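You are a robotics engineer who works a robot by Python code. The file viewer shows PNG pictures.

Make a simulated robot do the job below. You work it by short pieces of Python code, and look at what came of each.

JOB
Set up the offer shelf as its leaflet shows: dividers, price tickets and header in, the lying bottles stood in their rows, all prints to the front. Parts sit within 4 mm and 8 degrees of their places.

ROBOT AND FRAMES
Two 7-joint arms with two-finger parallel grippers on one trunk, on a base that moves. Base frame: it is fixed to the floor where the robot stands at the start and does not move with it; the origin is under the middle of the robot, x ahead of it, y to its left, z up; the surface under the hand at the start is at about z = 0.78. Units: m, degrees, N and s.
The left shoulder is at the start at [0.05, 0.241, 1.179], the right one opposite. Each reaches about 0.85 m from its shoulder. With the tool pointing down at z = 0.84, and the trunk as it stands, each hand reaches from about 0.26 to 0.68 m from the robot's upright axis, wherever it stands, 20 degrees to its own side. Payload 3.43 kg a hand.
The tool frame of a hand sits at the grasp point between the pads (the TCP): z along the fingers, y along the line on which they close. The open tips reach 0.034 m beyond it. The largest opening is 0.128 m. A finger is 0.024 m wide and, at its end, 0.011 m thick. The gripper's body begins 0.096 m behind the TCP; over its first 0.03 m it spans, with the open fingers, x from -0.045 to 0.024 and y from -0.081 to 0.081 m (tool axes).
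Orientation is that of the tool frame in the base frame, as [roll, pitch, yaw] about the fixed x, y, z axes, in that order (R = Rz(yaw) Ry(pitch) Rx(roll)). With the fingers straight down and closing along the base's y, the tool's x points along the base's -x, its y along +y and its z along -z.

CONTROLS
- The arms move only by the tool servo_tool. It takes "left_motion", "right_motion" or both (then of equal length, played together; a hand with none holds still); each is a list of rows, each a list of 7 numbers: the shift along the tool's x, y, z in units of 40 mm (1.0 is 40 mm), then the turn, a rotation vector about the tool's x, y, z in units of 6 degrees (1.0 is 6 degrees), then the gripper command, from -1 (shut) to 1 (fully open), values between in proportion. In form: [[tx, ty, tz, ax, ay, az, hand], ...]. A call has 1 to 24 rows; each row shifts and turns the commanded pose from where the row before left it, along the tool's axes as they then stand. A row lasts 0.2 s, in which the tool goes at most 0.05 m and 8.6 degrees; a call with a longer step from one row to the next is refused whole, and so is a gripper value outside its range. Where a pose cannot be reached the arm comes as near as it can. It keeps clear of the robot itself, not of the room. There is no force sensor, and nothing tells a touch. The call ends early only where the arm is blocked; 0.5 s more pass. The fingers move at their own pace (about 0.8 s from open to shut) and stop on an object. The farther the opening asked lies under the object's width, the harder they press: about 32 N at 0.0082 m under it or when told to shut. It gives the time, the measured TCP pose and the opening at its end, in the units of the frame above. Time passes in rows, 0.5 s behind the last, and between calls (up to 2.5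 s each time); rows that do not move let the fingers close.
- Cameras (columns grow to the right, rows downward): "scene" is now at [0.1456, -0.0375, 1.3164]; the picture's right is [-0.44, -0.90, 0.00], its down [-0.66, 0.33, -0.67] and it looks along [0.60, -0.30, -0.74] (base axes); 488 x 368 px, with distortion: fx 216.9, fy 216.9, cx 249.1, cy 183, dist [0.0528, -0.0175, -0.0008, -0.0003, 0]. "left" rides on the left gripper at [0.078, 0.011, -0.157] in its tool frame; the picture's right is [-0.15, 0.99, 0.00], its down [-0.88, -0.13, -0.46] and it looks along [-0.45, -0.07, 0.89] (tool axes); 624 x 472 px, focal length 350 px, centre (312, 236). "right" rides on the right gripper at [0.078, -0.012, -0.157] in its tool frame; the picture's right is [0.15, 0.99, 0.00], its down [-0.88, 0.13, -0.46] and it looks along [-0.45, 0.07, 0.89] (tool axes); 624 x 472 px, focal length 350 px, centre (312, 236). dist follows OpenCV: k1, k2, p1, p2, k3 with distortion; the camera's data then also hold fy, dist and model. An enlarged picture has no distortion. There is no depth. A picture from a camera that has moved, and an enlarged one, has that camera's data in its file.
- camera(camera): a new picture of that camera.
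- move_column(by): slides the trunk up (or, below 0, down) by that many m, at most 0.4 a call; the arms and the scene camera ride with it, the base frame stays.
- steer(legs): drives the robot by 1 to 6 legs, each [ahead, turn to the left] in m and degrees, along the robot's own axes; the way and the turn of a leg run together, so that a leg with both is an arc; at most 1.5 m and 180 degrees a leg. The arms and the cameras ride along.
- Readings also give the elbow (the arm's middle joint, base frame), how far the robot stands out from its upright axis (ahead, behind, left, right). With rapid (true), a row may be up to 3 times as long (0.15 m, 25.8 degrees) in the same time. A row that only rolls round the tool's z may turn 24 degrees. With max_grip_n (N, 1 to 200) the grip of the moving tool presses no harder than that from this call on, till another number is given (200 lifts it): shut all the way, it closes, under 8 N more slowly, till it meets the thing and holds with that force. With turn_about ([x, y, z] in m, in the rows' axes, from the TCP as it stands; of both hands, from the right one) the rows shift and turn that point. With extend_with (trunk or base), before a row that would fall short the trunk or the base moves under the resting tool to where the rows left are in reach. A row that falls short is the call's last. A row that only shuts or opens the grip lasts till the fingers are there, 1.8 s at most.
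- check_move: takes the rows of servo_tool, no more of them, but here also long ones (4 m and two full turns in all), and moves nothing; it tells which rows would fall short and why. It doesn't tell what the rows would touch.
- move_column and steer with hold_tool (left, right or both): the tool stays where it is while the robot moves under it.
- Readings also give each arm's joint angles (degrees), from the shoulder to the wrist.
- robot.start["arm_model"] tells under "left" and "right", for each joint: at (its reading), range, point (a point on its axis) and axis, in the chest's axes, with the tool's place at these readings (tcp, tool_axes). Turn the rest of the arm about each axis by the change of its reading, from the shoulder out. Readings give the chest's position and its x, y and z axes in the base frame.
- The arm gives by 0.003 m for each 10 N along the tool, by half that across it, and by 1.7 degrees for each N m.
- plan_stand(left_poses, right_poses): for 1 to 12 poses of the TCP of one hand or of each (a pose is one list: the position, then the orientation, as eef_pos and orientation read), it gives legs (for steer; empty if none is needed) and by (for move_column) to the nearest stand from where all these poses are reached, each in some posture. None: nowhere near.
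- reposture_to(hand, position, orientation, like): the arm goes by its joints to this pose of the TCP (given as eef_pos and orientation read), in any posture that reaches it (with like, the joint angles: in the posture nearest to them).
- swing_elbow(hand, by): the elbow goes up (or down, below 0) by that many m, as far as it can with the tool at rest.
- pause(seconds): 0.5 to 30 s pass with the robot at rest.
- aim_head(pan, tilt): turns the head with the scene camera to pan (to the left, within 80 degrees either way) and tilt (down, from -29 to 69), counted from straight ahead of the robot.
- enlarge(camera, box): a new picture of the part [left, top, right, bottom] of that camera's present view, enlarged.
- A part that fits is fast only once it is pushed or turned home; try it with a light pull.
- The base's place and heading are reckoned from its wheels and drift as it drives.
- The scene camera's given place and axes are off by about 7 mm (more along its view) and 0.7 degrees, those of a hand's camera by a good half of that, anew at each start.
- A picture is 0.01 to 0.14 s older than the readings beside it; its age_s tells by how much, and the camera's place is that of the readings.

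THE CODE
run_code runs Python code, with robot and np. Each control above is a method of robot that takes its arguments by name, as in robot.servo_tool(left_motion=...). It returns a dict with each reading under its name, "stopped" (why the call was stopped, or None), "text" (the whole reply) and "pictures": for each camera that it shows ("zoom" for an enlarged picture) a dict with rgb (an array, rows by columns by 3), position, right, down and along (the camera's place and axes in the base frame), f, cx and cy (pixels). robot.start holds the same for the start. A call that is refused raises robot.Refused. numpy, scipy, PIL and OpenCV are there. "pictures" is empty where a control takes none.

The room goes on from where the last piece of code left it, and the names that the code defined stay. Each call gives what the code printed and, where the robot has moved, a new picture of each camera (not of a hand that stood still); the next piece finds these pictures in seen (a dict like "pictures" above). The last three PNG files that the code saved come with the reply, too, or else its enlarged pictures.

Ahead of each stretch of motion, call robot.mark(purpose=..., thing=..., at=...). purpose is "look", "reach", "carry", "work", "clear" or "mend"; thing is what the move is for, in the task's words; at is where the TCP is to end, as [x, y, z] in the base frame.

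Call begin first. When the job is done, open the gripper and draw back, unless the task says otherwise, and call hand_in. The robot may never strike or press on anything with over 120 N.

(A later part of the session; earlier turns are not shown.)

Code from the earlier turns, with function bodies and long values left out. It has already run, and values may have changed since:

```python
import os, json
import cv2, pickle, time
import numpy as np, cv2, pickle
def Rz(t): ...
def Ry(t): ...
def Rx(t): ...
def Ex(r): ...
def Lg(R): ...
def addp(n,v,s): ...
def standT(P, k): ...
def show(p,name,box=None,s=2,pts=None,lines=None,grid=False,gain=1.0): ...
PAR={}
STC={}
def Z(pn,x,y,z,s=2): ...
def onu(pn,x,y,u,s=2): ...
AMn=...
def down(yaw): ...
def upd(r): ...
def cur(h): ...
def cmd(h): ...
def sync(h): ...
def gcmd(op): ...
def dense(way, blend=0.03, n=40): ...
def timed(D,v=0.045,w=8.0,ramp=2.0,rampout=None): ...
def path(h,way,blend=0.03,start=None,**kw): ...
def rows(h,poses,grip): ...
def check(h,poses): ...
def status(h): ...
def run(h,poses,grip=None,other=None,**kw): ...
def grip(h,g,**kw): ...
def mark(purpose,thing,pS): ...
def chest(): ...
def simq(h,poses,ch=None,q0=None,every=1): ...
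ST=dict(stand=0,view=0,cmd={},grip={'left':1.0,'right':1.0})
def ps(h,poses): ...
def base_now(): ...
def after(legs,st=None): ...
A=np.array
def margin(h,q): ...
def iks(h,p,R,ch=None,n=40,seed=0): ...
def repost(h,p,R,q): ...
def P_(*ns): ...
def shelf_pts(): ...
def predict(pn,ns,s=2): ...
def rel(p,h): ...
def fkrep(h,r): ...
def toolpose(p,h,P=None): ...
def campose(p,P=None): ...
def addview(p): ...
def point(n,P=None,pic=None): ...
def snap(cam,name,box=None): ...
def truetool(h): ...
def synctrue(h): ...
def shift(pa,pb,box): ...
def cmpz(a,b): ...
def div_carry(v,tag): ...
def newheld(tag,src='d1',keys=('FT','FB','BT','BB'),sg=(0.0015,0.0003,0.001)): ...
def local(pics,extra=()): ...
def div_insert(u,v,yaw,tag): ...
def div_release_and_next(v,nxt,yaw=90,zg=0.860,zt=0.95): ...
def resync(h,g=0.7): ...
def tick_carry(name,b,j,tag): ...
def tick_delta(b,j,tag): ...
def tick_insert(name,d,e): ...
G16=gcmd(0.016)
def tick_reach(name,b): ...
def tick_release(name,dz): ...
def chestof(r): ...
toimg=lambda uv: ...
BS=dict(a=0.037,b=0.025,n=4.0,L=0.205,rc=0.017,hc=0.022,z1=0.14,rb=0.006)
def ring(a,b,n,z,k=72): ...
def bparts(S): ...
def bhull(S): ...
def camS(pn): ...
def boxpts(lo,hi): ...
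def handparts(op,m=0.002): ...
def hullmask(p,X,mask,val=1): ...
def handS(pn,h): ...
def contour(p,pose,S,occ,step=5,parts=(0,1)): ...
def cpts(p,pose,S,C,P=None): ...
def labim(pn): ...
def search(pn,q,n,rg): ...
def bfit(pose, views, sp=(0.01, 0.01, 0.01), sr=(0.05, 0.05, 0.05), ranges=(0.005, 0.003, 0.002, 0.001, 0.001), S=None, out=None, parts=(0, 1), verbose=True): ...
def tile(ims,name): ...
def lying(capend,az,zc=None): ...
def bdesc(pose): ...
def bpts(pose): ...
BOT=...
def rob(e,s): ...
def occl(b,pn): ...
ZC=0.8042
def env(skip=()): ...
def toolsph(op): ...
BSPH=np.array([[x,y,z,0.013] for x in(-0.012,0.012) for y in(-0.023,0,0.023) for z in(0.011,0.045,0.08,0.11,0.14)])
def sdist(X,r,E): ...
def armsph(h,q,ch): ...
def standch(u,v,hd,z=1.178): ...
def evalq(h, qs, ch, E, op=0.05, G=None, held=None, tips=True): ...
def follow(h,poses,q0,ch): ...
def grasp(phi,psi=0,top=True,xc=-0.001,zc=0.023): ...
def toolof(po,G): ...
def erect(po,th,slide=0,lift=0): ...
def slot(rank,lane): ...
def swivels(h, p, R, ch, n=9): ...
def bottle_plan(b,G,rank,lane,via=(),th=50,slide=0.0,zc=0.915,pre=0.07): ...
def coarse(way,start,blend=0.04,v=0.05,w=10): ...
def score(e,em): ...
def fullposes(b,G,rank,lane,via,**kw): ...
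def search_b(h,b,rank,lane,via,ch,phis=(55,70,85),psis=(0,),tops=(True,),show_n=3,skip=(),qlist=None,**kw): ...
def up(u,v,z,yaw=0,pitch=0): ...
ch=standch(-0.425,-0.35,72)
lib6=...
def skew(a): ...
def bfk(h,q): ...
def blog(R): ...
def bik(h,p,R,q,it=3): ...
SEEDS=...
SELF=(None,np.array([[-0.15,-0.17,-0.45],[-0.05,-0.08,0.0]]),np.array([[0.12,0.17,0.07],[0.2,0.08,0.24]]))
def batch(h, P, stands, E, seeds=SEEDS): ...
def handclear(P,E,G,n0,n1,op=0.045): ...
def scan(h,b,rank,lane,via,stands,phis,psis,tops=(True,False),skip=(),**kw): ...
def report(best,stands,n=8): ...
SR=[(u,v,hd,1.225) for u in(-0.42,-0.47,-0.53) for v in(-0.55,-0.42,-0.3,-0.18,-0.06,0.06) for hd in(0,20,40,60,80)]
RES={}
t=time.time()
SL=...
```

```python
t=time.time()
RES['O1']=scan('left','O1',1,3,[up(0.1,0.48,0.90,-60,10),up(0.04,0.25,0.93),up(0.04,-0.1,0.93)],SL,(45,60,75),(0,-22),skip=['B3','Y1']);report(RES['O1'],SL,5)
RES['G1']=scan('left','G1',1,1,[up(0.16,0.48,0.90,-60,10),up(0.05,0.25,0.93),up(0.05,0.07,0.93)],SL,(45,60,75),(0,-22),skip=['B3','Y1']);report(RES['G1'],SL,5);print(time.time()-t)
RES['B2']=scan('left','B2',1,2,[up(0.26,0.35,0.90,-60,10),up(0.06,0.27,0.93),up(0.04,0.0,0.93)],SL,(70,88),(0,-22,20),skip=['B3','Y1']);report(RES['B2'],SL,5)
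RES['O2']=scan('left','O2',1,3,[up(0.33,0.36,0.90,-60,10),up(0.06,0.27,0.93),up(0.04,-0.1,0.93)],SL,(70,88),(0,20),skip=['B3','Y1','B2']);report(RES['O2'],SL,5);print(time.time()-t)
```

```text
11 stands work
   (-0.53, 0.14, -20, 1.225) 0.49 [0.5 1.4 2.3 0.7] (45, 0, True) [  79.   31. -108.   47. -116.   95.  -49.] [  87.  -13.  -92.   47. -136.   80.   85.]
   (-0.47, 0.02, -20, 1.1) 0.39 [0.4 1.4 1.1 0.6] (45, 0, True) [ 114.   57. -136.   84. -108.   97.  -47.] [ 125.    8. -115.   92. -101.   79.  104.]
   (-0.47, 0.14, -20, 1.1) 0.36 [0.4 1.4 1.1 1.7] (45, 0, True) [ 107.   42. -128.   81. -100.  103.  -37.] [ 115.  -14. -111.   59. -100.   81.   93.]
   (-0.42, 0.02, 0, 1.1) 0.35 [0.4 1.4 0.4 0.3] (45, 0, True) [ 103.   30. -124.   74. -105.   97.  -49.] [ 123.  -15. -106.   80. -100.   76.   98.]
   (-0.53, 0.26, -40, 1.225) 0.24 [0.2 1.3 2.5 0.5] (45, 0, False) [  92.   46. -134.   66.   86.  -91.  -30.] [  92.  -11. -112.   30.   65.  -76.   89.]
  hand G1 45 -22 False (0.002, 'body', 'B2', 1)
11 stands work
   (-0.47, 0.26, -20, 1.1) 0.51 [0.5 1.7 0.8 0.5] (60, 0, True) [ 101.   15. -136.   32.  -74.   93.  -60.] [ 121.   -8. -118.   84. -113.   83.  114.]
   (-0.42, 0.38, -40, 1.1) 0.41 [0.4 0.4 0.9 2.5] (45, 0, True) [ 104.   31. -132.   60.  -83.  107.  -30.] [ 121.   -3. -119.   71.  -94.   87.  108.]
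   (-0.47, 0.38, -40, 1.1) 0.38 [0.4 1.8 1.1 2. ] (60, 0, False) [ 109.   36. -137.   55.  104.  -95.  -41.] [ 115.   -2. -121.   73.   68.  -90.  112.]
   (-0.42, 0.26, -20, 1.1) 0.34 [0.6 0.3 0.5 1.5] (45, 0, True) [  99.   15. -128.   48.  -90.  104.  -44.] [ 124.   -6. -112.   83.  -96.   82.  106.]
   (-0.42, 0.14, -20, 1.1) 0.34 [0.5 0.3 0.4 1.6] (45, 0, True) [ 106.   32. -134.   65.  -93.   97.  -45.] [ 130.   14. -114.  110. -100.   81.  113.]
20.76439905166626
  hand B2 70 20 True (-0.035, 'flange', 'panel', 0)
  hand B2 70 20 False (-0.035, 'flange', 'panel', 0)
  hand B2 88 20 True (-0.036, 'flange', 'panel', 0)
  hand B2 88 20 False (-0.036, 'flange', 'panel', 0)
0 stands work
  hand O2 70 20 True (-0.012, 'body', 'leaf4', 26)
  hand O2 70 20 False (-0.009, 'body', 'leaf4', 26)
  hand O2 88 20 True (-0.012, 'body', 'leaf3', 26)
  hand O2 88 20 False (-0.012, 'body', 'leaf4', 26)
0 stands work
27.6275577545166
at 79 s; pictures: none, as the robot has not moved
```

```python
lib7=r'''
def smooth(t): t=np.clip(t,0,1);return t*t*(3-2*t)
def graspb(phi,hz,top=True,zc=0.016):
    f=np.radians(phi);z=np.array([np.sin(f),0,-np.cos(f)]);x=np.array([np.cos(f),0,np.sin(f)])*(1 if top else -1)
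    return np.array([0,0,hz])-z*zc,np.c_[x,np.cross(z,x),z]
def azof(po): return np.degrees(np.arctan2(po[1][1,2],po[1][0,2]))
def erect_pose(po,spot,gam,t,t0=0.0,hop=0.0,zend=None):
    # the bottle at stage t of standing up; its lower bottom edge goes to the spot from stage t0 on
    x,R=po;e0=x+R[:,0]*BS['b'];Rf=Rz(np.radians(gam))@R@Ry(-np.pi/2);zend=ZC-BS['b'] if zend is None else zend
    e1=e0.copy() if spot is None else np.array([spot[0],spot[1],0])+Rf[:,0]*BS['b'];e1[2]=zend
    s=smooth((t-t0)/(1-t0));e=e0+(e1-e0)*s;e[2]=e0[2]+(e1[2]-e0[2])*smooth((t-0.8)/0.2)+hop*np.sin(np.pi*np.clip((t-t0)/(1-t0),0,1))**0.5
    R2=Rz(np.radians(gam*s))@R@Ry(-np.pi/2*t);return e-R2[:,0]*BS['b'],R2
def lerpP(a,b,t): return a[0]+(b[0]-a[0])*t,Ex(Lg(b[1]@a[1].T)*t)@a[1]
def yawof(R): return np.degrees(np.arctan2(R[1,0],R[0,0]))
def carry_poses(st,rank,lane,vias,n=12,zc=0.915,turn=None):
    sl=slot(rank,lane);pts=[st[0],np.array([st[0][0],st[0][1],zc if vias is None or len(vias[0])<3 else vias[0][2]])]+[np.array([*v,zc][:3]) for v in (vias or [])]+[np.array([sl[0][0]-0.003,sl[0][1],zc-0.01])]
    L=np.r_[0,np.cumsum(np.linalg.norm(np.diff(pts,axis=0),axis=1))];y0=yawof(st[1]) if turn is None else -turn;out=[]
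    for s in np.linspace(0,L[-1],n+1)[1:]:
        p=np.array([np.interp(s,L,[q[i] for q in pts]) for i in range(3)]);out.append((p,Rz(np.radians(y0*(1-smooth(s/(L[-1]*0.75)))))))
    return out+[sl]
def twophase(b,rank,lane,phi,psi,top,spot,gam,phi2,psi2,vias,body=None,t0=0.0,hop=0.0):
    po=BOT[b];G=grasp(phi,psi,top) if body is None else graspb(phi,body,top);g=toolof(po,G)
    P=[(g[0]-g[1][:,2]*0.035+[0,0,0.035],g[1]),g];B=[None,None]
    for t in np.linspace(0,1,10)[1:]:
        bp=erect_pose(po,spot,gam,t,t0,hop);P.append(toolof(bp,G));B.append(bp if (spot is not None and t>0.3) else None)
    for t in np.linspace(0,1,6)[1:]:
        P.append(toolof(bp,grasp(phi+(phi2-phi)*t,psi+(psi2-psi)*t,top)));B.append(None)
    G2=grasp(phi2,psi2,top)
    for c in carry_poses(bp,rank,lane,vias): P.append(toolof(c,G2));B.append(c)
    B[-1]=None
    return P,B
def cbatch(h,cands,stands,E,seeds=SEEDS,op=0.045,minhand=0.004):
    # cands: list of (poses, held bottle poses), all of one length
    TS,TN=toolsph(op);k=[i for i,n in enumerate(TN) if n!='tip'];TS=TS[k]
    Eh=E;keep=[];hcs=[];why={}
    nt=[i for i,n in enumerate(E[0]) if n not in('table','wall')];Eo=([E[0][i] for i in nt],E[1][nt],E[2][nt])
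    for ci,(P,B) in enumerate(cands):
        X=np.concatenate([TS[:,:3]@R.T+x for x,R in P]);d=sdist(X,np.tile(TS[:,3],len(P)),E);hc=d.min();w=('hand',E[0][d.argmin()%d.shape[1]])
        Bs=[BSPH[:,:3]@b[1].T+b[0] for b in B if b is not None]
        if Bs:
            d=sdist(np.concatenate(Bs),np.tile(BSPH[:,3],len(Bs)),Eo)
            if d.min()+0.005<hc: hc=d.min()+0.005;w=('held',Eo[0][d.argmin()%d.shape[1]])
        hcs.append(hc)
        if hc>minhand: keep.append(ci)
        else: why[w]=why.get(w,0)+1
    cbatch.why=why
    if not keep: return []
    PP=np.array([[p for p,R in cands[c][0]] for c in range(len(cands))]);RR=np.array([[R for p,R in cands[c][0]] for c in range(len(cands))])
    stands=np.array(stands,float);C=stands[:,[0,1,3]];RC=np.array([Rz(np.radians(a)) for a in stands[:,2]]);lo,hi=AMn[h]['rg'].T
    big=[i for i,n in enumerate(E[0]) if n[-1] not in 'sc' or n[0] not in 'BYGO'];Eb=(None,E[1][big],E[2][big])
    # solve the first pose once for each distinct one
    first={};rows_=[]
    for c in keep: first.setdefault(np.r_[PP[c,0],RR[c,0].ravel()].round(4).tobytes(),[]).append(c)
    for cs in first.values():
        c=cs[0];si=np.repeat(np.arange(len(stands)),len(seeds));q=np.tile(seeds,(len(stands),1))
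        q,e,*_=bik(h,np.einsum('ni,nij->nj',PP[c,0]-C[si],RC[si]),RC[si].transpose(0,2,1)@RR[c,0],q,it=20)
        ok=(e<0.001)&(np.minimum(q-lo,hi-q).min(1)>0.05);si,q=si[ok],q[ok]
        _,ix=np.unique(np.c_[si,np.round(q/0.35)],axis=0,return_index=True)
        for c in cs: rows_.append((np.full(len(ix),c),si[ix],q[ix]))
    ci,si,q=[np.concatenate([r[i] for r in rows_]) for i in range(3)];q0=q.copy();terms=np.full((len(q),5),9.);terms[:,4]=np.array(hcs)[ci]/0.012;cbatch.alive=[]
    for k in range(PP.shape[1]):
        if len(q)==0: return []
        c=C[si];Rc=RC[si];q,e,Pj,Ax,x,Rt=bik(h,np.einsum('ni,nij->nj',PP[ci,k]-c,Rc),Rc.transpose(0,2,1)@RR[ci,k],q,it=4)
        jm=np.degrees(np.minimum(q-lo,hi-q).min(1));ext=0.611-np.linalg.norm(Pj[:,5]-Pj[:,1],axis=1);ok=(e<0.002)&(jm>1.5)
        ci,si,q,q0,terms,Pj,Ax,x,Rt,jm,ext,c,Rc=[a[ok] for a in(ci,si,q,q0,terms,Pj,Ax,x,Rt,jm,ext,c,Rc)]
        if len(q)==0: return []
        ts=np.array([0,0.35,0.7,1]);tf=np.array([0.3,0.55,0.8]);rr=np.r_[[0.068]*4,0.056-0.018*tf,0.042,0.042]
        S=np.concatenate([Pj[:,1,None]+(Pj[:,3]-Pj[:,1])[:,None]*ts[:,None],Pj[:,3,None]+(Pj[:,5]-Pj[:,3])[:,None]*tf[:,None],Pj[:,5,None]+Ax[:,5,None]*np.array([0.022,-0.022])[:,None]],1)
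        Sw=np.einsum('nij,nkj->nki',Rc,S)+c[:,None];arm=sdist(Sw.reshape(-1,3),np.tile(rr,len(q)),Eb).min(1).reshape(len(q),-1).min(1)
        Hh=np.concatenate([S[:,5:],x[:,None]+np.einsum('nij,kj->nki',Rt,np.array([[0.082,0,-0.168],[-0.01,0.06,-0.125],[-0.01,-0.06,-0.125],[0,0,0]]))],1)
        sf=sdist(Hh.reshape(-1,3),np.tile(np.r_[rr[5:],0.028,0.035,0.035,0.05],len(q)),SELF).min(1).reshape(len(q),-1).min(1)
        terms[:,:4]=np.minimum(terms[:,:4],np.c_[jm/20,arm/0.04,sf/0.05,ext/0.025])
        ok=terms.min(1)>0;ci,si,q,q0,terms=ci[ok],si[ok],q[ok],q0[ok],terms[ok];cbatch.alive.append(len(q))
    sc=terms.min(1)+0.02*np.minimum(terms,2).sum(1)
    return [(sc[i],int(ci[i]),int(si[i]),terms[i],q0[i],q[i]) for i in np.argsort(-sc)]
import itertools
def scan2(h,b,rank,lane,stands,skip=(),n=4,seeds=SEEDS,fn=None,**opt):
    t=time.time();ks=list(opt);combos=[dict(zip(ks,v)) for v in itertools.product(*[opt[k] for k in ks])]
    cands=[(fn or twophase)(b,rank,lane,**c) for c in combos];res=cbatch(h,cands,stands,env([b,*skip]),seeds)
    best={}
    for r in res: best.setdefault(r[2],r)
    print(b,len(combos),'cands; refused',cbatch.why,'alive',getattr(cbatch,'alive',[])[::3],'stands ok',len(best),'%.0fs'%(time.time()-t))
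    for r in list(best.values())[:n]: print('  ',stands[r[2]],round(r[0],2),r[3].round(1),{k:v for k,v in combos[r[1]].items() if len(opt[k])>1},np.degrees(r[4]).round(0),np.degrees(r[5]).round(0))
    scan2.res=res;scan2.combos=combos
    return {i:(r[0],combos[r[1]],r[4],r[5]) for i,r in best.items()}
'''
open('lib7.py','w').write(lib7); exec(lib7)
SR=[(u,v,hd,1.225) for u in(-0.42,-0.46) for v in(-0.45,-0.33,-0.2) for hd in(40,55,70,85)]
R2={}
R2['O3']=scan2('right','O3',0,3,SR,['G2'],phi=[65,80],psi=[0],top=[True,False],spot=[None,(0.14,-0.40)],gam=[0],phi2=[22],psi2=[0],vias=[[(0.11,-0.25)]])
R2['Y2']=scan2('right','Y2',0,0,SR,['G2','O3'],phi=[65,80],psi=[0],top=[True,False],spot=[None,(0.22,-0.40)],gam=[0],phi2=[22],psi2=[0],vias=[[(0.11,-0.27),(0.10,0.09)]])
R2['Y3']=scan2('right','Y3',0,0,SR,[],phi=[45,65,85],psi=[20],top=[True,False],spot=[None,(0.41,-0.40)],gam=[0,30],phi2=[22],psi2=[20],vias=[[(0.25,-0.3),(0.11,-0.27),(0.10,0.09)]])
R2['G2']=scan2('right','G2',0,1,SR,[],phi=[75,88],psi=[0],top=[True,False],spot=[(0.17,-0.29),(0.26,-0.30)],gam=[60,90],phi2=[22],psi2=[0],vias=[[(0.11,-0.25),(0.11,0.0)]],t0=[0.3],hop=[0.01])
```

```text
O3 8 cands; refused {} alive [1892, 1351, 898, 464, 305, 304, 209, 130, 70, 65] stands ok 10 1s
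   (-0.46, -0.45, 40, 1.225) 1.12 [1.1 1.9 4.5 1.  1.1] {'phi': 65, 'top': True, 'spot': (0.14, -0.4)} [  94.   27. -124.   62.  -79.   87.  -19.] [  97.    6. -103.   45.  -98.   82.   80.]
   (-0.42, -0.45, 40, 1.225) 1.08 [0.9 1.8 3.8 1.8 1.1] {'phi': 65, 'top': True, 'spot': (0.14, -0.4)} [  96.   29. -124.   73.  -79.   86.  -10.] [  98.    8. -102.   56. -100.   85.   88.]
   (-0.46, -0.33, 40, 1.225) 0.81 [0.7 1.  4.2 4.6 1.1] {'phi': 65, 'top': True, 'spot': (0.14, -0.4)} [  99.   49. -127.   84.  -88.   85.  -17.] [  97.   33.  -97.   82. -106.   87.   90.]
   (-0.42, -0.33, 40, 1.225) 0.76 [0.6 0.6 3.1 5.7 1.1] {'phi': 65, 'top': False, 'spot': (0.14, -0.4)} [ 101.   51. -128.   94.   91.  -85.   -9.] [ 98.  33. -97.  90.  75. -90.  97.]
Y2 8 cands; refused {} alive [2170, 1755, 1327, 634, 407, 407, 281, 121, 67, 8] stands ok 2 1s
   (-0.46, -0.2, 40, 1.225) 0.45 [0.3 1.  4.1 0.8 1.1] {'phi': 65, 'top': True, 'spot': (0.22, -0.4)} [  99.   59. -129.   70.  -91.   81.  -39.] [  98.    5. -106.   42.  -95.   81.   79.]
   (-0.42, -0.2, 40, 1.225) 0.26 [0.2 0.4 3.3 1.7 1.1] {'phi': 65, 'top': True, 'spot': (0.22, -0.4)} [ 110.   61. -143.   83.  -89.   77.  -31.] [ 100.    7. -107.   54.  -95.   82.   88.]
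Y3 24 cands; refused {('hand', 'wall'): 1} alive [1500, 397, 239, 116, 64, 63, 44, 24, 15, 7] stands ok 2 1s
   (-0.42, -0.33, 55, 1.225) 0.28 [0.3 0.2 3.7 0.2 0.5] {'phi': 85, 'top': True, 'spot': (0.41, -0.4), 'gam': 30} [ 72.  85. -98.  45. 108. -50. -78.] [ 100.   10. -115.   41.   94.  -74. -114.]
   (-0.42, -0.33, 70, 1.225) 0.17 [0.1 0.2 3.2 0.4 0.5] {'phi': 85, 'top': False, 'spot': (0.41, -0.4), 'gam': 30} [  50.  102. -105.   47.  -34.   40.  -96.] [  83.   42.  -74.   70. -120.   94. -105.]
G2 16 cands; refused {} alive [3464, 2604, 1653, 779, 334, 245, 118, 74, 51, 13] stands ok 3 2s
   (-0.42, -0.33, 40, 1.225) 0.24 [0.5 1.9 3.5 0.1 1.1] {'phi': 75, 'top': True, 'spot': (0.26, -0.3), 'gam': 90} [ 86.  60. -97.  36. -79.  97.  16.] [ 101.   -9. -125.   29.  -74.   77.   77.]
   (-0.42, -0.33, 55, 1.225) 0.22 [0.1 0.6 3.6 1.8 1.1] {'phi': 75, 'top': True, 'spot': (0.26, -0.3), 'gam': 90} [ 75.  88. -87.  53. -79.  95.  18.] [  91.   26.  -89.   65. -112.   94.   93.]
   (-0.46, -0.33, 70, 1.225) 0.15 [0.1 0.1 4.4 0.5 1.1] {'phi': 75, 'top': True, 'spot': (0.26, -0.3), 'gam': 90} [  5.  99. -67.  31. -31.  86.  -6.] [-51. 145.  23.  79. -71.  62.  95.]
at 79 s; pictures: none, as the robot has not moved
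```

```python
def static(h,p,R,st,E,n=150,top=1):
    lo,hi=AMn[h]['rg'].T;rg=np.random.default_rng(1);q=np.r_[SEEDS,lo+(hi-lo)*rg.uniform(0.05,0.95,(n,7))];ch=standch(*st)
    q,e,Pj,Ax,x,Rt=bik(h,np.tile(ch[1].T@(p-ch[0]),(len(q),1)),np.tile(ch[1].T@R,(len(q),1,1)),q,it=25);ok=e<0.001
    if not ok.any(): return None
    q,Pj,Ax=q[ok],Pj[ok],Ax[ok];jm=np.degrees(np.minimum(q-lo,hi-q));ts=np.array([0,0.35,0.7,1]);tf=np.array([0.3,0.55,0.8]);rr=np.r_[[0.068]*4,0.056-0.018*tf,0.042,0.042]
    S=np.concatenate([Pj[:,1,None]+(Pj[:,3]-Pj[:,1])[:,None]*ts[:,None],Pj[:,3,None]+(Pj[:,5]-Pj[:,3])[:,None]*tf[:,None],Pj[:,5,None]+Ax[:,5,None]*np.array([0.022,-0.022])[:,None]],1)
    arm=sdist((S@ch[1].T+ch[0]).reshape(-1,3),np.tile(rr,len(q)),E).min(1).reshape(len(q),-1).min(1)
    sc=np.minimum(jm.min(1)/20,arm/0.04);i=sc.argmax()
    return '%.1f jm%2.0f(J%d) arm%.3f %s'%(sc[i],jm[i].min(),jm[i].argmin()+1,arm[i],np.degrees(q[i]).round(0).astype(int).tolist())
E=env(['Y2','G2','O3','Y3'])
for st in [(-0.42,-0.33,55,1.225),(-0.42,-0.33,75,1.225),(-0.42,-0.2,55,1.225),(-0.42,-0.2,75,1.225)]:
    print(st)
    for nm,po,G in [('Y2 pick',BOT['Y2'],grasp(65)),('Y2 up',erect_pose(BOT['Y2'],(0.22,-0.4),0,1),grasp(65)),('Y2 regrip',erect_pose(BOT['Y2'],(0.22,-0.4),0,1),grasp(22)),('via',up(0.11,-0.25,0.915,45),grasp(22)),('pre0',up(0.1595,0.1276,0.905),grasp(22)),('pre3',up(0.1595,-0.1276,0.905),grasp(22)),('pre3 psi30',up(0.1595,-0.1276,0.905),grasp(30,30)),('front0',up(0.046,0.1276,0.905),grasp(0)),('front1',up(0.046,0.04,0.905),grasp(0))]:
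        print('   ',nm,static('right',*toolof(po,G),st,E))
```

```text
(-0.42, -0.33, 55, 1.225)
    Y2 pick 1.4 jm33(J3) arm0.056 [81, 71, -114, 81, -98, 81, -22]
    Y2 up 1.8 jm36(J2) arm0.140 [44, 111, -100, 82, 22, 66, -133]
    Y2 regrip 1.9 jm38(J3) arm0.155 [119, 21, 109, 101, -103, -77, 31]
    via 0.6 jm12(J4) arm0.109 [146, 92, -118, 132, 91, -98, -130]
    pre0 None
    pre3 1.3 jm25(J6) arm0.152 [129, 52, -121, 103, -89, 90, 100]
    pre3 psi30 1.3 jm26(J4) arm0.136 [125, 66, -114, 118, 77, -84, -105]
    front0 None
    front1 1.4 jm28(J6) arm0.155 [117, 20, -118, 63, -59, 87, 91]
(-0.42, -0.33, 75, 1.225)
    Y2 pick 1.4 jm45(J2) arm0.056 [27, 102, -78, 92, -90, 63, -21]
    Y2 up 0.6 jm13(J3) arm0.137 [64, 130, -134, 74, 25, 79, -140]
    Y2 regrip 1.5 jm31(J1) arm0.143 [139, 47, 86, 100, -111, -74, 23]
    via 0.2 jm 4(J4) arm0.143 [158, -12, 98, 140, 58, 49, -89]
    pre0 1.3 jm25(J3) arm0.143 [118, 39, -122, 64, 93, -89, -86]
    pre3 1.2 jm24(J4) arm0.143 [12, 117, -7, 120, -86, 86, 101]
    pre3 psi30 0.6 jm12(J4) arm0.097 [117, 102, -93, 132, 72, -102, -112]
    front0 1.3 jm25(J6) arm0.143 [120, 38, -122, 65, -64, 90, 95]
    front1 1.2 jm24(J6) arm0.143 [129, 55, -122, 90, 111, -91, -76]
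(-0.42, -0.2, 55, 1.225)
    Y2 pick 1.3 jm33(J3) arm0.054 [79, 90, -114, 88, -104, 75, -31]
    Y2 up 1.2 jm25(J2) arm0.059 [102, 122, -122, 58, -20, 89, -113]
    Y2 regrip 1.9 jm38(J6) arm0.155 [128, 40, 101, 90, -114, -77, 24]
    via 0.4 jm 8(J4) arm0.155 [160, -11, 107, 136, 57, 52, -98]
    pre0 1.4 jm28(J3) arm0.155 [119, 29, -119, 75, 96, -86, -85]
    pre3 1.0 jm21(J4) arm0.150 [-12, 110, 24, 123, 91, -90, -86]
    pre3 psi30 0.5 jm11(J4) arm0.091 [159, 96, -134, 133, 75, -98, -120]
    front0 1.4 jm29(J6) arm0.155 [121, 29, -118, 76, -61, 86, 95]
    front1 1.4 jm27(J3) arm0.155 [128, 44, -120, 97, -64, 86, 100]
(-0.42, -0.2, 75, 1.225)
    Y2 pick 1.3 jm36(J2) arm0.053 [40, 111, -105, 92, -87, 48, -33]
    Y2 up 0.5 jm10(J6) arm0.072 [96, 135, -133, 34, -6, 105, -126]
    Y2 regrip 1.5 jm30(J6) arm0.143 [-30, 115, -116, 83, -111, -85, 16]
    via 0.4 jm 8(J4) arm0.146 [154, 6, 68, 136, 57, 63, -118]
    pre0 1.1 jm22(J6) arm0.126 [-42, 118, 47, 98, -91, 93, 103]
    pre3 0.5 jm10(J4) arm0.146 [157, -10, 112, 134, 42, 30, -21]
    pre3 psi30 0.1 jm 3(J4) arm0.034 [-62, 50, 101, 141, 79, -106, -132]
    front0 1.3 jm25(J6) arm0.135 [-41, 120, 48, 99, -67, 90, 105]
    front1 1.4 jm29(J4) arm0.146 [-5, 115, 14, 115, 116, -86, -76]
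at 79 s; pictures: none, as the robot has not moved
```

```python
src=open('lib7.py').read()
src=src.replace("ok=(e<0.002)&(jm>1.5)","ok=(e<0.0015)").replace("np.c_[jm/20,arm/0.04","np.c_[0.6+jm/30,arm/0.04").replace("@RR[ci,k],q,it=4)","@RR[ci,k],q,it=6)")
open('lib7.py','w').write(src);exec(src)
SR=[(u,v,hd,1.225) for u in(-0.42,-0.45) for v in(-0.40,-0.32,-0.24,-0.16) for hd in(35,50,65,80)]
R2['O3']=scan2('right','O3',0,3,SR,['G2'],phi=[65,80],psi=[0],top=[True,False],spot=[None,(0.16,-0.40)],gam=[0,-40],phi2=[20],psi2=[0],vias=[[(0.125,-0.25)]])
R2['Y2']=scan2('right','Y2',0,0,SR,['G2','O3'],phi=[65,80],psi=[0],top=[True,False],spot=[None,(0.22,-0.40)],gam=[0,-40],phi2=[20],psi2=[0],vias=[[(0.125,-0.27),(0.125,0.09)]])
R2['Y3']=scan2('right','Y3',0,0,SR,[],phi=[45,65,85],psi=[20],top=[True,False],spot=[None,(0.41,-0.40)],gam=[0,45],phi2=[20],psi2=[20],vias=[[(0.25,-0.3),(0.125,-0.27),(0.125,0.09)]])
R2['G2']=scan2('right','G2',0,1,SR,[],phi=[75,88],psi=[0],top=[True,False],spot=[(0.17,-0.29),(0.26,-0.30)],gam=[45,90],phi2=[20],psi2=[0],vias=[[(0.125,-0.25),(0.125,0.0)]],t0=[0.3],hop=[0.01])
for i,s in enumerate(SR): print(s,[round(float(R2[b][i][0]),2) if i in R2[b] else None for b in('G2','O3','Y2','Y3')])
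```

```text
O3 16 cands; refused {('hand', 'leaf4'): 6, ('held', 'Y2'): 2} alive [2688, 2496, 2102, 1406, 1005, 1005, 812, 484, 442, 402] stands ok 21 2s
   (-0.42, -0.4, 35, 1.225) 1.21 [1.1 1.8 3.8 2.4 1.1] {'phi': 65, 'top': True, 'spot': None, 'gam': 0} [  97.   30. -125.   77.  -81.   85.  -12.] [  95.   11.  -94.   63. -104.   88.   87.]
   (-0.45, -0.4, 35, 1.225) 1.14 [1.  1.9 4.4 1.7 1.1] {'phi': 65, 'top': True, 'spot': None, 'gam': 0} [  95.   28. -125.   68.  -81.   86.  -18.] [  95.   10.  -95.   55. -103.   86.   81.]
   (-0.42, -0.32, 35, 1.225) 1.14 [1.  1.8 3.7 2.6 1.1] {'phi': 65, 'top': True, 'spot': None, 'gam': 0} [ 101.   43. -129.   90.  -86.   83.  -12.] [  96.   27.  -95.   85. -104.   89.   92.]
   (-0.45, -0.4, 50, 1.225) 0.99 [0.8 1.3 4.2 3.5 1.1] {'phi': 65, 'top': False, 'spot': None, 'gam': 0} [ 104.   53. -134.   87.   96.  -83.  -10.] [ 93.  37. -91.  79.  72. -92.  92.]
Y2 16 cands; refused {} alive [5840, 5249, 4640, 2689, 1737, 1735, 1456, 857, 665, 92] stands ok 8 4s
   (-0.42, -0.16, 35, 1.225) 1.06 [0.9 1.1 3.7 1.5 1.1] {'phi': 65, 'top': True, 'spot': (0.22, -0.4), 'gam': 0} [  86.   65. -106.   80. -104.   89.  -37.] [  92.    8.  -89.   58. -109.   90.   84.]
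   (-0.42, -0.24, 65, 1.225) 0.78 [0.6 1.1 3.9 2.7 1.1] {'phi': 65, 'top': True, 'spot': (0.22, -0.4), 'gam': 0} [ 14. 108. -58.  97. -88.  68. -28.] [-59. 145.  42.  80. -79.  71. 100.]
   (-0.42, -0.24, 50, 1.225) 0.77 [0.6 1.1 4.  1.8 1.1] {'phi': 65, 'top': True, 'spot': (0.22, -0.4), 'gam': 0} [  80.   80. -100.   89. -104.   92.  -28.] [  89.   17.  -82.   56. -116.   95.   87.]
   (-0.45, -0.24, 65, 1.225) 0.77 [0.6 1.1 4.1 1.8 1.1] {'phi': 65, 'top': False, 'spot': (0.22, -0.4), 'gam': 0} [ 26. 103. -63.  90.  89. -74. -33.] [-60. 145.  40.  74. 103. -70.  94.]
Y3 24 cands; refused {('hand', 'wall'): 3, ('hand', 'panel'): 2} alive [1273, 276, 240, 147, 115, 115, 113, 113, 113, 53] stands ok 2 1s
   (-0.42, -0.4, 80, 1.225) 0.71 [0.6 1.5 4.4 0.7 0.6] {'phi': 85, 'top': True, 'spot': (0.41, -0.4), 'gam': 45} [  71.  112. -118.   52.  131.  -41.  -86.] [  82.   45.  -70.   59.   58.  -93. -110.]
   (-0.42, -0.32, 65, 1.225) 0.44 [0.6 1.6 4.  0.3 0.6] {'phi': 85, 'top': True, 'spot': (0.41, -0.4), 'gam': 45} [  58.   98. -100.   47.  130.  -44.  -89.] [  88.   34.  -81.   63.   66.  -90. -108.]
G2 16 cands; refused {('hand', 'leaf4'): 2, ('hand', 'leaf3'): 2} alive [3168, 2763, 2052, 1390, 950, 856, 543, 382, 357, 83] stands ok 14 2s
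   (-0.42, -0.24, 35, 1.225) 0.87 [0.9 0.7 3.7 2.1 1.1] {'phi': 88, 'top': True, 'spot': (0.17, -0.29), 'gam': 90} [  53.   70.  -43.   60.   75.  -96. -161.] [  94.    9.  -93.   59. -106.   89.   86.]
   (-0.45, -0.4, 80, 1.225) 0.79 [0.6 2.1 4.9 2.4 1.1] {'phi': 88, 'top': True, 'spot': (0.26, -0.3), 'gam': 90} [  47.  124.  -99.   73.  132.  -60. -166.] [-49. 145.  11.  72. -59.  59.  90.]
   (-0.42, -0.32, 65, 1.225) 0.79 [0.6 2.2 4.  2.9 1.1] {'phi': 88, 'top': True, 'spot': (0.26, -0.3), 'gam': 90} [  35.  119.  -82.   79.  127.  -59. -164.] [-57. 145.  39.  81. -78.  70. 100.]
   (-0.42, -0.4, 80, 1.225) 0.79 [0.6 2.2 4.4 3.4 1.1] {'phi': 88, 'top': True, 'spot': (0.26, -0.3), 'gam': 90} [  47.  129.  -99.   82.  130.  -57. -163.] [-48. 145.  14.  78. -63.  61.  96.]
(-0.42, -0.4, 35, 1.225) [None, 1.21, None, None]
(-0.42, -0.4, 50, 1.225) [None, 0.91, None, None]
(-0.42, -0.4, 65, 1.225) [None, 0.77, None, None]
(-0.42, -0.4, 80, 1.225) [0.79, None, None, 0.71]
(-0.42, -0.32, 35, 1.225) [None, 1.14, None, None]
(-0.42, -0.32, 50, 1.225) [0.79, 0.79, None, None]
(-0.42, -0.32, 65, 1.225) [0.79, 0.77, None, 0.44]
(-0.42, -0.32, 80, 1.225) [None, None, None, None]
(-0.42, -0.24, 35, 1.225) [0.87, 0.81, None, None]
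(-0.42, -0.24, 50, 1.225) [0.79, 0.78, 0.77, None]
(-0.42, -0.24, 65, 1.225) [0.78, None, 0.78, None]
(-0.42, -0.24, 80, 1.225) [None, None, None, None]
(-0.42, -0.16, 35, 1.225) [0.35, 0.8, 1.06, None]
(-0.42, -0.16, 50, 1.225) [None, 0.78, None, None]
(-0.42, -0.16, 65, 1.225) [None, None, 0.65, None]
(-0.42, -0.16, 80, 1.225) [None, None, None, None]
(-0.45, -0.4, 35, 1.225) [None, 1.14, None, None]
(-0.45, -0.4, 50, 1.225) [None, 0.99, None, None]
(-0.45, -0.4, 65, 1.225) [0.17, 0.77, None, None]
(-0.45, -0.4, 80, 1.225) [0.79, None, None, None]
(-0.45, -0.32, 35, 1.225) [None, 0.83, None, None]
(-0.45, -0.32, 50, 1.225) [0.78, 0.78, None, None]
(-0.45, -0.32, 65, 1.225) [0.79, 0.77, None, None]
(-0.45, -0.32, 80, 1.225) [None, None, None, None]
(-0.45, -0.24, 35, 1.225) [0.76, 0.81, None, None]
(-0.45, -0.24, 50, 1.225) [0.76, 0.77, 0.76, None]
(-0.45, -0.24, 65, 1.225) [None, 0.77, 0.77, None]
(-0.45, -0.24, 80, 1.225) [None, None, None, None]
(-0.45, -0.16, 35, 1.225) [0.36, 0.81, 0.75, None]
(-0.45, -0.16, 50, 1.225) [None, 0.78, 0.14, None]
(-0.45, -0.16, 65, 1.225) [None, None, None, None]
(-0.45, -0.16, 80, 1.225) [None, None, None, None]
at 79 s; pictures: none, as the robot has not moved
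```

```python
SR=[(-0.415,v,hd,z) for v in(-0.34,-0.27,-0.2) for hd in(45,55,65) for z in(1.18,1.225)]
R2['O3']=scan2('right','O3',0,3,SR,['G2'],n=2,phi=[60,75],psi=[0],top=[True,False],spot=[None,(0.16,-0.40)],gam=[0],phi2=[10,20],psi2=[0],vias=[[(0.135,-0.25)]])
R2['Y2']=scan2('right','Y2',1,0,SR,['G2','O3'],n=2,phi=[65,80],psi=[0],top=[True,False],spot=[None,(0.22,-0.40)],gam=[0],phi2=[0,15],psi2=[0],vias=[[(0.125,-0.27),(0.09,-0.15),(0.09,0.09)]])
R2['Y3']=scan2('right','Y3',0,0,SR,[],n=4,phi=[70,88],psi=[28],top=[True,False],spot=[(0.41,-0.36),(0.28,-0.29)],gam=[30,60,90],phi2=[10,20],psi2=[28],vias=[[(0.25,-0.28),(0.135,-0.26),(0.135,0.09)]],t0=[0.3],hop=[0.04])
R2['G2']=scan2('right','G2',0,1,SR,[],n=3,phi=[75,88],psi=[0],top=[True,False],spot=[(0.17,-0.29),(0.26,-0.30)],gam=[60,90],phi2=[10,20],psi2=[0],vias=[[(0.135,-0.25),(0.135,0.0)]],t0=[0.0,0.3],hop=[0.01])
for i,s in enumerate(SR): print(s,[round(float(R2[b][i][0]),2) if i in R2[b] else None for b in('G2','O3','Y2','Y3')])
print('header',Z('hd0',797,556,0.783,2.5),Z('hd0',60,640,0.783,2.5))
uh=Z('hd0',797,556,0.783,2.5)[0]+0.005; print(onu('hd0',903,272,uh,2.5),onu('hd0',143,348,uh,2.5),onu('hd0',828,483,uh-0.005,2.5))
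```

```text
O3 16 cands; refused {} alive [2516, 2232, 1934, 1486, 1062, 1038, 915, 648, 645, 645] stands ok 15 2s
   (-0.415, -0.34, 45, 1.225) 0.94 [0.8 1.1 4.1 3.6 1.1] {'phi': 60, 'top': True, 'spot': None, 'phi2': 20} [ 100.   53. -130.   95.  -89.   88.   -5.] [  91.   40.  -87.   93. -109.   96.   97.]
   (-0.415, -0.27, 45, 1.225) 0.88 [0.7 1.2 4.1 1.6 1.1] {'phi': 60, 'top': False, 'spot': None, 'phi2': 10} [  82.   70. -104.  103.   77.  -99.  -10.] [-47. 143.  34.  98. 112. -62.  86.]
Y2 16 cands; refused {} alive [3132, 2748, 2330, 1414, 846, 846, 807, 494, 470, 119] stands ok 9 2s
   (-0.415, -0.2, 45, 1.225) 0.77 [0.6 1.1 3.  2.7 1.1] {'phi': 65, 'top': False, 'spot': (0.22, -0.4), 'phi2': 15} [  82.   78. -102.   89.   75.  -91.  -31.] [ 90.  17. -84.  69.  72. -97.  95.]
   (-0.415, -0.2, 65, 1.18) 0.77 [0.6 1.1 3.9 2.2 1.1] {'phi': 65, 'top': True, 'spot': (0.22, -0.4), 'phi2': 15} [ 10. 121. -62. 102. -79.  60. -35.] [-44. 145.  35.  94. -68.  71. 103.]
Y3 48 cands; refused {('hand', 'panel'): 8, ('held', 'hstand'): 12, ('hand', 'hdr'): 10, ('hand', 'G2'): 1} alive [3182, 2291, 2199, 1671, 935, 872, 771, 729, 687, 344] stands ok 15 2s
   (-0.415, -0.34, 65, 1.225) 0.99 [0.9 2.2 4.2 1.9 0.8] {'phi': 88, 'top': True, 'spot': (0.41, -0.36), 'gam': 60, 'phi2': 20} [  81.  106. -112.   67.   92.  -37.  -60.] [  87.   32.  -79.   60.   65.  -88. -116.]
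   (-0.415, -0.27, 45, 1.18) 0.92 [1.  0.8 4.2 0.8 0.8] {'phi': 88, 'top': True, 'spot': (0.41, -0.36), 'gam': 60, 'phi2': 20} [ 77.  83. -92.  58.  88. -49. -67.] [ 104.    8. -108.   47.   95.  -77. -124.]
   (-0.415, -0.27, 55, 1.18) 0.8 [0.7 1.3 4.3 1.6 0.8] {'phi': 88, 'top': True, 'spot': (0.41, -0.36), 'gam': 60, 'phi2': 20} [  80.   99. -100.   63.   93.  -46.  -70.] [  94.   28.  -83.   66.   72.  -90. -116.]
   (-0.415, -0.27, 55, 1.225) 0.8 [0.7 2.1 4.1 1.1 0.8] {'phi': 88, 'top': True, 'spot': (0.41, -0.36), 'gam': 60, 'phi2': 20} [  75.   96. -106.   59.  101.  -37.  -71.] [ 100.   28. -103.   68.   83.  -77. -112.]
G2 64 cands; refused {} alive [12896, 11322, 8556, 5516, 2998, 2184, 1679, 1114, 1051, 683] stands ok 18 10s
   (-0.415, -0.27, 45, 1.225) 1.2 [1.  2.  4.1 2.3 1.1] {'phi': 88, 'top': True, 'spot': (0.26, -0.3), 'gam': 90, 'phi2': 20, 't0': 0.3} [  38.   92.  -48.   72.   95.  -83. -155.] [  99.   20. -102.   68.  -98.   86.   93.]
   (-0.415, -0.27, 45, 1.18) 1.11 [1.  1.1 4.1 1.2 1.1] {'phi': 75, 'top': True, 'spot': (0.26, -0.3), 'gam': 90, 'phi2': 20, 't0': 0.0} [ 91.  76. -94.  44. -85. 103.  13.] [ 103.   19. -100.   66.  -96.   90.   91.]
   (-0.415, -0.34, 55, 1.225) 0.84 [0.7 1.2 4.2 2.  1.1] {'phi': 75, 'top': True, 'spot': (0.26, -0.3), 'gam': 90, 'phi2': 20, 't0': 0.0} [ 76.  89. -87.  55. -78.  95.  21.] [  89.   23.  -84.   61. -114.   96.   90.]
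(-0.415, -0.34, 45, 1.18) [0.24, 0.79, None, None]
(-0.415, -0.34, 45, 1.225) [0.66, 0.94, None, None]
(-0.415, -0.34, 55, 1.18) [0.77, 0.81, None, 0.2]
(-0.415, -0.34, 55, 1.225) [0.84, 0.8, None, 0.62]
(-0.415, -0.34, 65, 1.18) [0.79, 0.77, None, None]
(-0.415, -0.34, 65, 1.225) [0.79, 0.77, 0.13, 0.99]
(-0.415, -0.27, 45, 1.18) [1.11, 0.77, 0.23, 0.92]
(-0.415, -0.27, 45, 1.225) [1.2, 0.88, 0.68, 0.78]
(-0.415, -0.27, 55, 1.18) [0.76, 0.77, None, 0.8]
(-0.415, -0.27, 55, 1.225) [0.77, 0.77, 0.77, 0.8]
(-0.415, -0.27, 65, 1.18) [0.78, None, None, 0.78]
(-0.415, -0.27, 65, 1.225) [0.79, 0.77, None, 0.77]
(-0.415, -0.2, 45, 1.18) [0.78, 0.77, 0.77, 0.64]
(-0.415, -0.2, 45, 1.225) [0.78, 0.81, 0.77, 0.14]
(-0.415, -0.2, 55, 1.18) [0.74, 0.77, None, 0.75]
(-0.415, -0.2, 55, 1.225) [0.8, 0.77, 0.63, 0.41]
(-0.415, -0.2, 65, 1.18) [0.79, None, 0.77, 0.75]
(-0.415, -0.2, 65, 1.225) [0.67, None, 0.77, 0.27]
header [ 0.3329 -0.4953  0.783 ] [ 0.3329 -0.2625  0.783 ]
[ 0.3379 -0.4915  0.8727] [ 0.3379 -0.2647  0.8735] [ 0.3329 -0.4942  0.8079]
at 79 s; pictures: none, as the robot has not moved
```

```python
ST['hdrtop']=1.096;ST['hstop']=0.875
def basepose(p,R,ch=None):
    c,Rc=chest() if ch is None else ch; return A([c[0],c[1],0])+Rc@A(p),Rc@R
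def sim(h,P,ch=None,q0=None,E=None,op=0.05,G=None,held=None,tips=False,label=''):
    ch=chest() if ch is None else ch; q0=np.radians(ST['r'][h+'_joint angles']) if q0 is None else q0
    qs,em=follow(h,P,q0,ch); e=evalq(h,qs,ch,E or env(),op,G,held,tips); print(label,'n',len(P),'err %.4f'%em,'q',np.degrees(qs[-1]).round(0).astype(int).tolist(),e); return qs[-1]
c0=cmd('right')
park=basepose([0.29,-0.38,1.11],down(43)); print(park[0])
Ppark=path('right',[(A([c0[0][0],c0[0][1],0.95]),c0[1]),(A([-0.06,0.05,1.03]),down(-20)),park],blend=[0.02,0.05],w=8.3)
q=sim('right',Ppark,op=0.016)
ch=standch(-0.42,-0.26,47,1.223)
pk2=basepose([0.29,-0.38,1.155],down(43),ch); print(pk2[0])
for tilt in(15,25,35):
    Rh=Rx(np.radians(tilt))@down(90)
    way=[(A([0.27,-0.37,1.04]),Rh),(A([0.338,-0.362,0.945]),Rh),(A([0.338,-0.362,0.877]),Rh)]
    q1=sim('right',path('right',way,start=pk2),ch,q,env(['hstand']),label='pick%d'%tilt)
    way2=[(A([0.338,-0.362,0.98]),Rh),(A([0.27,-0.34,1.22]),Rh),(A([0.206,0,1.22]),Rh),(A([0.206,0,1.165]),Rh)]
    q2=sim('right',path('right',way2,start=way[-1]),ch,q1,env(['hstand']),label='place')
legs=[[0,74],[-0.47,0],[-0.10,-47],[0.125,0]]
for i in range(4): print(after(legs[:i+1]))
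```

```text
[-0.1516 -0.0345  1.11  ]
 n 22 err 0.0003 q [160, 85, -126, 124, 114, -114, -1] {'arm': (0.1472, ('wrist', 'hdr', 0)), 'hand': (0.0003, ('finger', 'tray', 0)), 'self': (0.1857, 21), 'jm': (1.1459, (6, 19)), 'ext': (0.1747, 0)}
[ 0.0557 -0.3071  1.155 ]
pick15 n 12 err 0.0008 q [105, 71, -144, 54, 137, -58, -78] {'arm': (0.0725, ('upper', 'leaf4', 4)), 'hand': (0.0684, ('finger', 'Y3', 11)), 'self': (0.1948, 0), 'jm': (1.1459, (6, 0)), 'ext': (0.0498, 11)}
place n 19 err 0.0000 q [126, 31, -130, 57, 132, -78, -28] {'arm': (0.1156, ('upper', 'leaf4', 0)), 'hand': (0.0717, ('finger', 'hdr', 18)), 'self': (0.3014, 16), 'jm': (1.1481, (3, 3)), 'ext': (0.0427, 16)}
pick25 n 12 err 0.0002 q [102, 73, -144, 51, 152, -58, -91] {'arm': (0.0505, ('upper', 'leaf4', 5)), 'hand': (0.0679, ('finger', 'Y3', 11)), 'self': (0.1948, 0), 'jm': (1.1459, (6, 0)), 'ext': (0.043, 11)}
place n 19 err 0.0000 q [128, 39, -129, 68, 132, -68, -27] {'arm': (0.1105, ('upper', 'leaf4', 0)), 'hand': (0.071, ('finger', 'hdr', 18)), 'self': (0.3115, 18), 'jm': (1.1459, (3, 1)), 'ext': (0.0454, 0)}
pick35 n 12 err 0.0002 q [88, 75, -131, 45, 163, -62, -101] {'arm': (0.0155, ('upper', 'leaf4', 5)), 'hand': (0.0672, ('finger', 'Y3', 11)), 'self': (0.1948, 0), 'jm': (1.1459, (6, 0)), 'ext': (0.0322, 11)}
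place n 19 err 0.0000 q [121, 50, -115, 76, 122, -62, -23] {'arm': (0.0982, ('upper', 'leaf4', 0)), 'hand': (0.07, ('finger', 'hdr', 18)), 'self': (0.3119, 18), 'jm': (3.9803, (5, 0)), 'ext': (0.0349, 0)}
(np.float64(-0.556), np.float64(0.221), np.float64(94.1))
(np.float64(-0.523), np.float64(-0.248), np.float64(94.1))
(np.float64(-0.555), np.float64(-0.339), np.float64(47.1))
(np.float64(-0.47), np.float64(-0.248), np.float64(47.1))
at 79 s; pictures: none, as the robot has not moved
```

```python
Rh=Rx(np.radians(18))@down(90)
park=basepose([0.37,-0.35,1.085],Rz(np.radians(-47))@Rh); print(park[0])
Ppark=path('right',[(A([c0[0][0],c0[0][1],0.95]),c0[1]),(A([-0.04,0.07,1.02]),down(-20)),park],blend=[0.02,0.05],w=8.3)
q=sim('right',Ppark,op=0.016)
pk2=basepose([0.37,-0.35,1.13],Rz(np.radians(-47))@Rh,ch); print(pk2[0])
way=[(A([0.27,-0.36,1.04]),Rh),(A([0.338,-0.362,0.945]),Rh),(A([0.338,-0.362,0.877]),Rh)]
q1=sim('right',path('right',way,start=pk2),ch,q,env(['hstand']),label='pick')
txt=check('right',Ppark);print(txt)
assert txt.startswith('every')
tick_release('price ticket yellow',0.001)
c0=cmd('right')
mark('clear','price ticket yellow',park[0])
Ppark=path('right',[(A([c0[0][0],c0[0][1],0.95]),c0[1]),(A([-0.04,0.07,1.02]),down(-20)),park],blend=[0.02,0.05],w=8.3)
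r=run('right',Ppark,[G16]*4+[gcmd(0.03)]*(len(Ppark)-4)); resync('right')
print(ST['r']['stands out'])
snap('scene','chk1',[235,135,375,241]); show('chk1','a',s=2)
```

```text
[-0.0867  0.021   1.085 ]
 n 22 err 0.0000 q [122, 87, -96, 121, 107, -93, -6] {'arm': (0.1472, ('wrist', 'hdr', 0)), 'hand': (0.0004, ('finger', 'tray', 0)), 'self': (0.2143, 13), 'jm': (17.4746, (7, 0)), 'ext': (0.1747, 0)}
[ 0.0883 -0.2281  1.13  ]
pick n 12 err 0.0000 q [89, 75, -118, 53, 127, -62, -77] {'arm': (0.0988, ('upper', 'leaf4', 11)), 'hand': (0.0683, ('finger', 'Y3', 11)), 'self': (0.2262, 0), 'jm': (21.5802, (6, 0)), 'ext': (0.0482, 11)}
every row is in reach
right t=80.5 S [-0.0058  0.1253  0.8878] err mm [-0.4 -0.5  0.6] deg [ 0.1  -0.    0.23] open 0.0158 q [99.8, 49.9, -113.4, 96.1, 94.8, -73.6, 154.4] elbow [-0.15 -0.12  1.21] chest [-0.0, -0.0007, 1.1786]
right t=85.2 S [-0.0881  0.022   1.0858] err mm [-1.4  1.   0.8] deg [ 0.14 -0.18 -0.03] open 0.0299 q [117.4, 87.2, -91.4, 120.9, 107.1, -93.2, -5.9] elbow [-0.29 -0.27  1.2 ] chest [0.0, -0.0, 1.1792]
[0.417, 0.28, 0.336, 0.611]
at 85 s; pictures: scene, right, a.png
```

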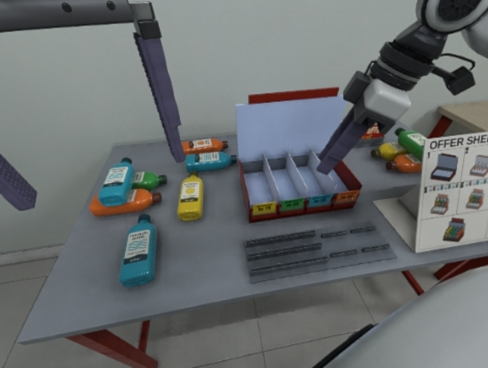

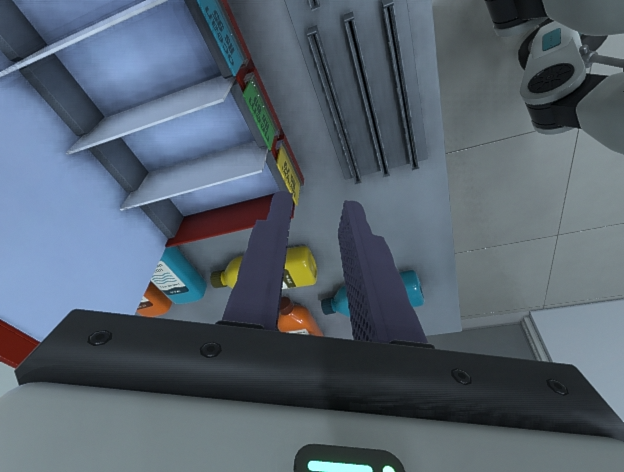

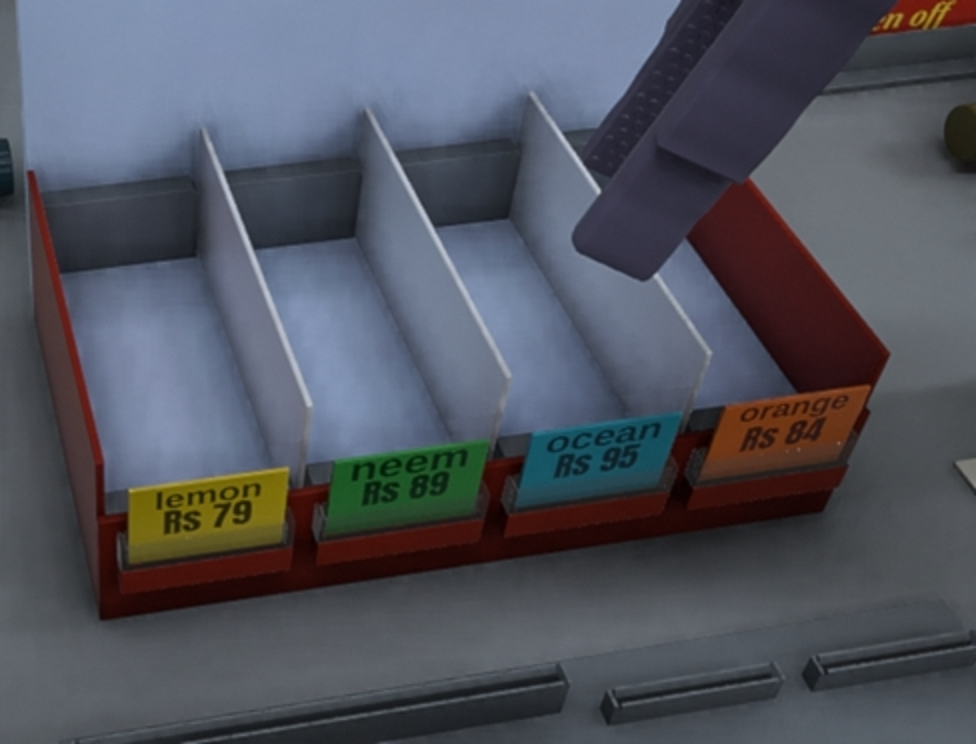

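```python
snap('right','room',[424,230,624,400]); show('room','a',s=1.5)
snap('right','room0')
for q in [(462,327),(525,322),(528,362)]: print(Z('room0',*q,0.0,1))
for q in [(531,312),(624,298),(555,365)]: print('if table top',Z('room0',*q,0.78,1))
snap('left','room1'); show('room1','b',s=1.3)
print('left wall from scene',Z('h30',5,262,0,1),Z('h30',55,256,0,1))
```

```text
[-0.3358  2.0831  0.    ]
[-0.7033  2.1174  0.    ]
[-0.7614  2.6922  0.    ]
if table top [-0.3469  0.6527  0.78  ]
if table top [-0.5135  0.645   0.78  ]
if table top [-0.4244  0.9304  0.78  ]
left wall from scene [0.5596 1.661  0.    ] [0.546  1.3702 0.    ]
at 85 s; pictures: a.png, b.png
```

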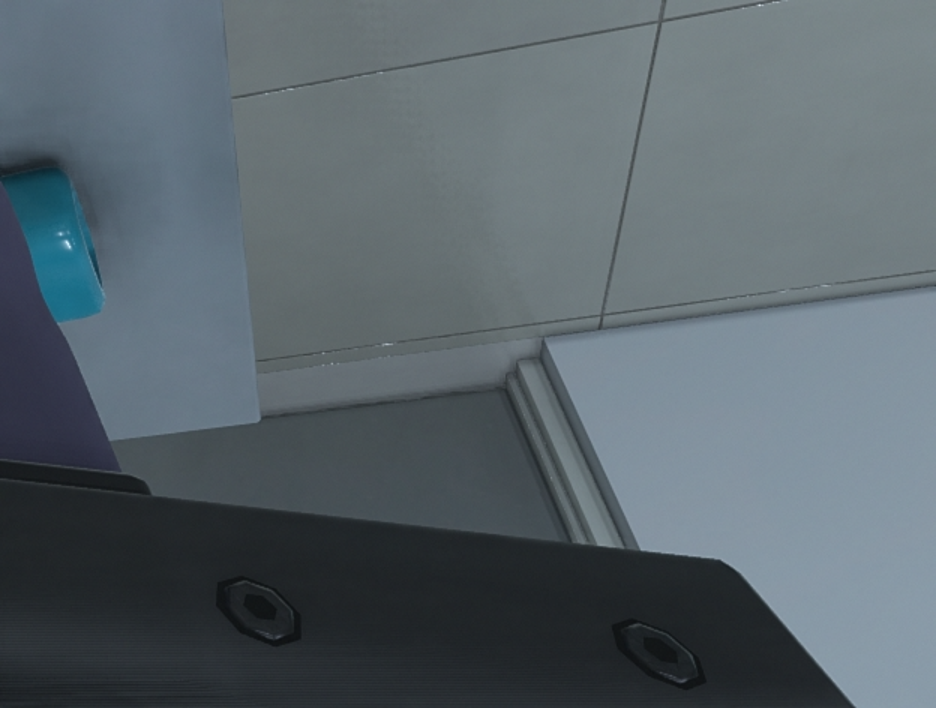

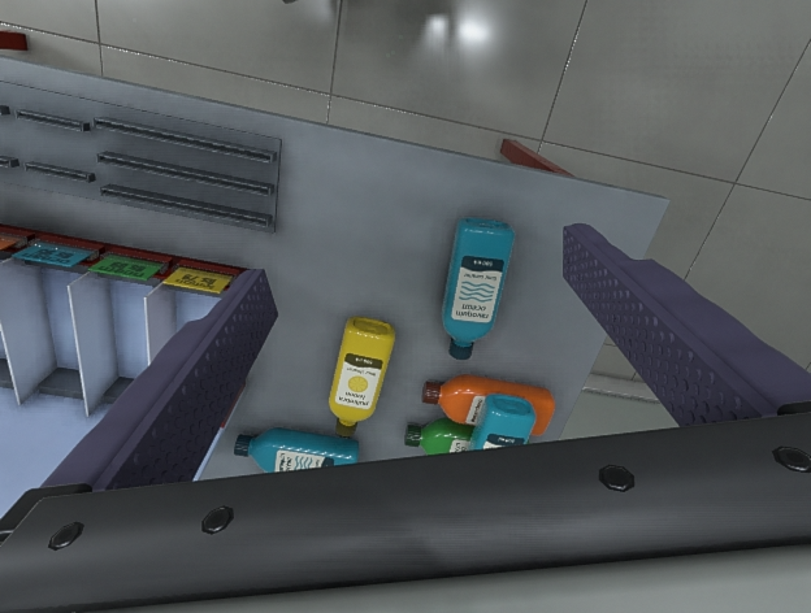

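```python
def newstand():
    k0=ST['stand'];k=max([0]+list(STC))+1;x,y,hd=ST['r']['robot x, y, heading'];c=A([x,y,0.]);Rs,ts=standT(PAR,k0);d=Rs@c+ts-c
    STC[k]=c;addp('st%d_0'%k,d[0],0.03);addp('st%d_1'%k,d[1],0.03);addp('st%d_2'%k,np.arctan2(Rs[1,0],Rs[0,0]),0.05);ST['stand']=k
def moved(r,stand=True):
    upd(r); sync('left');sync('right')
    if r['stopped']: print('STOPPED',r['stopped'])
    if stand: newstand()
    print('base',np.round(base_now(),3),'t',r['time_s'],'chest',r['chest position'],'out',r['stands out'])
mark('reach','header',[0.338,-0.362,0.877])
moved(robot.move_column(by=0.042),False)
r=robot.steer(legs=[[0,80],[-0.535,0],[0,-53]]); moved(r); print(r['text'][:200])
status('right');status('left')
```

```text
base [-0.556  0.221 20.114] t 86.3 chest [-0.0001, -0.001, 1.2205] out [0.418, 0.28, 0.336, 0.611]
base [-0.465 -0.292 46.614] t 95.3 chest [-0.0942, -0.5151, 1.2211] out [0.418, 0.28, 0.336, 0.611]
time_s: 95.3
left_eef_pos: [0.2399, -0.3501, 1.2563]
left_orientation: [180.0, 0.0, -153.5]
left_opening: 0.1281
left_joint angles: [125.8, 10.2, -84.2, 82.2, 124.3, -105.2, 78.5]
left_elbow: [0.0492,
right t=95.3 S [ 0.0426 -0.2662  1.1272] err mm [0. 0. 0.] deg [0. 0. 0.] open 0.0299 q [123.0, 86.9, -97.0, 120.5, 107.4, -93.3, -5.9] elbow [-0.01 -0.61  1.24] chest [-0.0942, -0.5151, 1.2211]
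left t=95.3 S [-0.2091 -0.0229  1.2563] err mm [0. 0. 0.] deg [0. 0. 0.] open 0.1281 q [125.8, 10.2, -84.2, 82.2, 124.3, -105.2, 78.5] elbow [-0.46  0.11  1.4 ] chest [-0.0942, -0.5151, 1.2211]
at 95 s; pictures: scene, right, left
```

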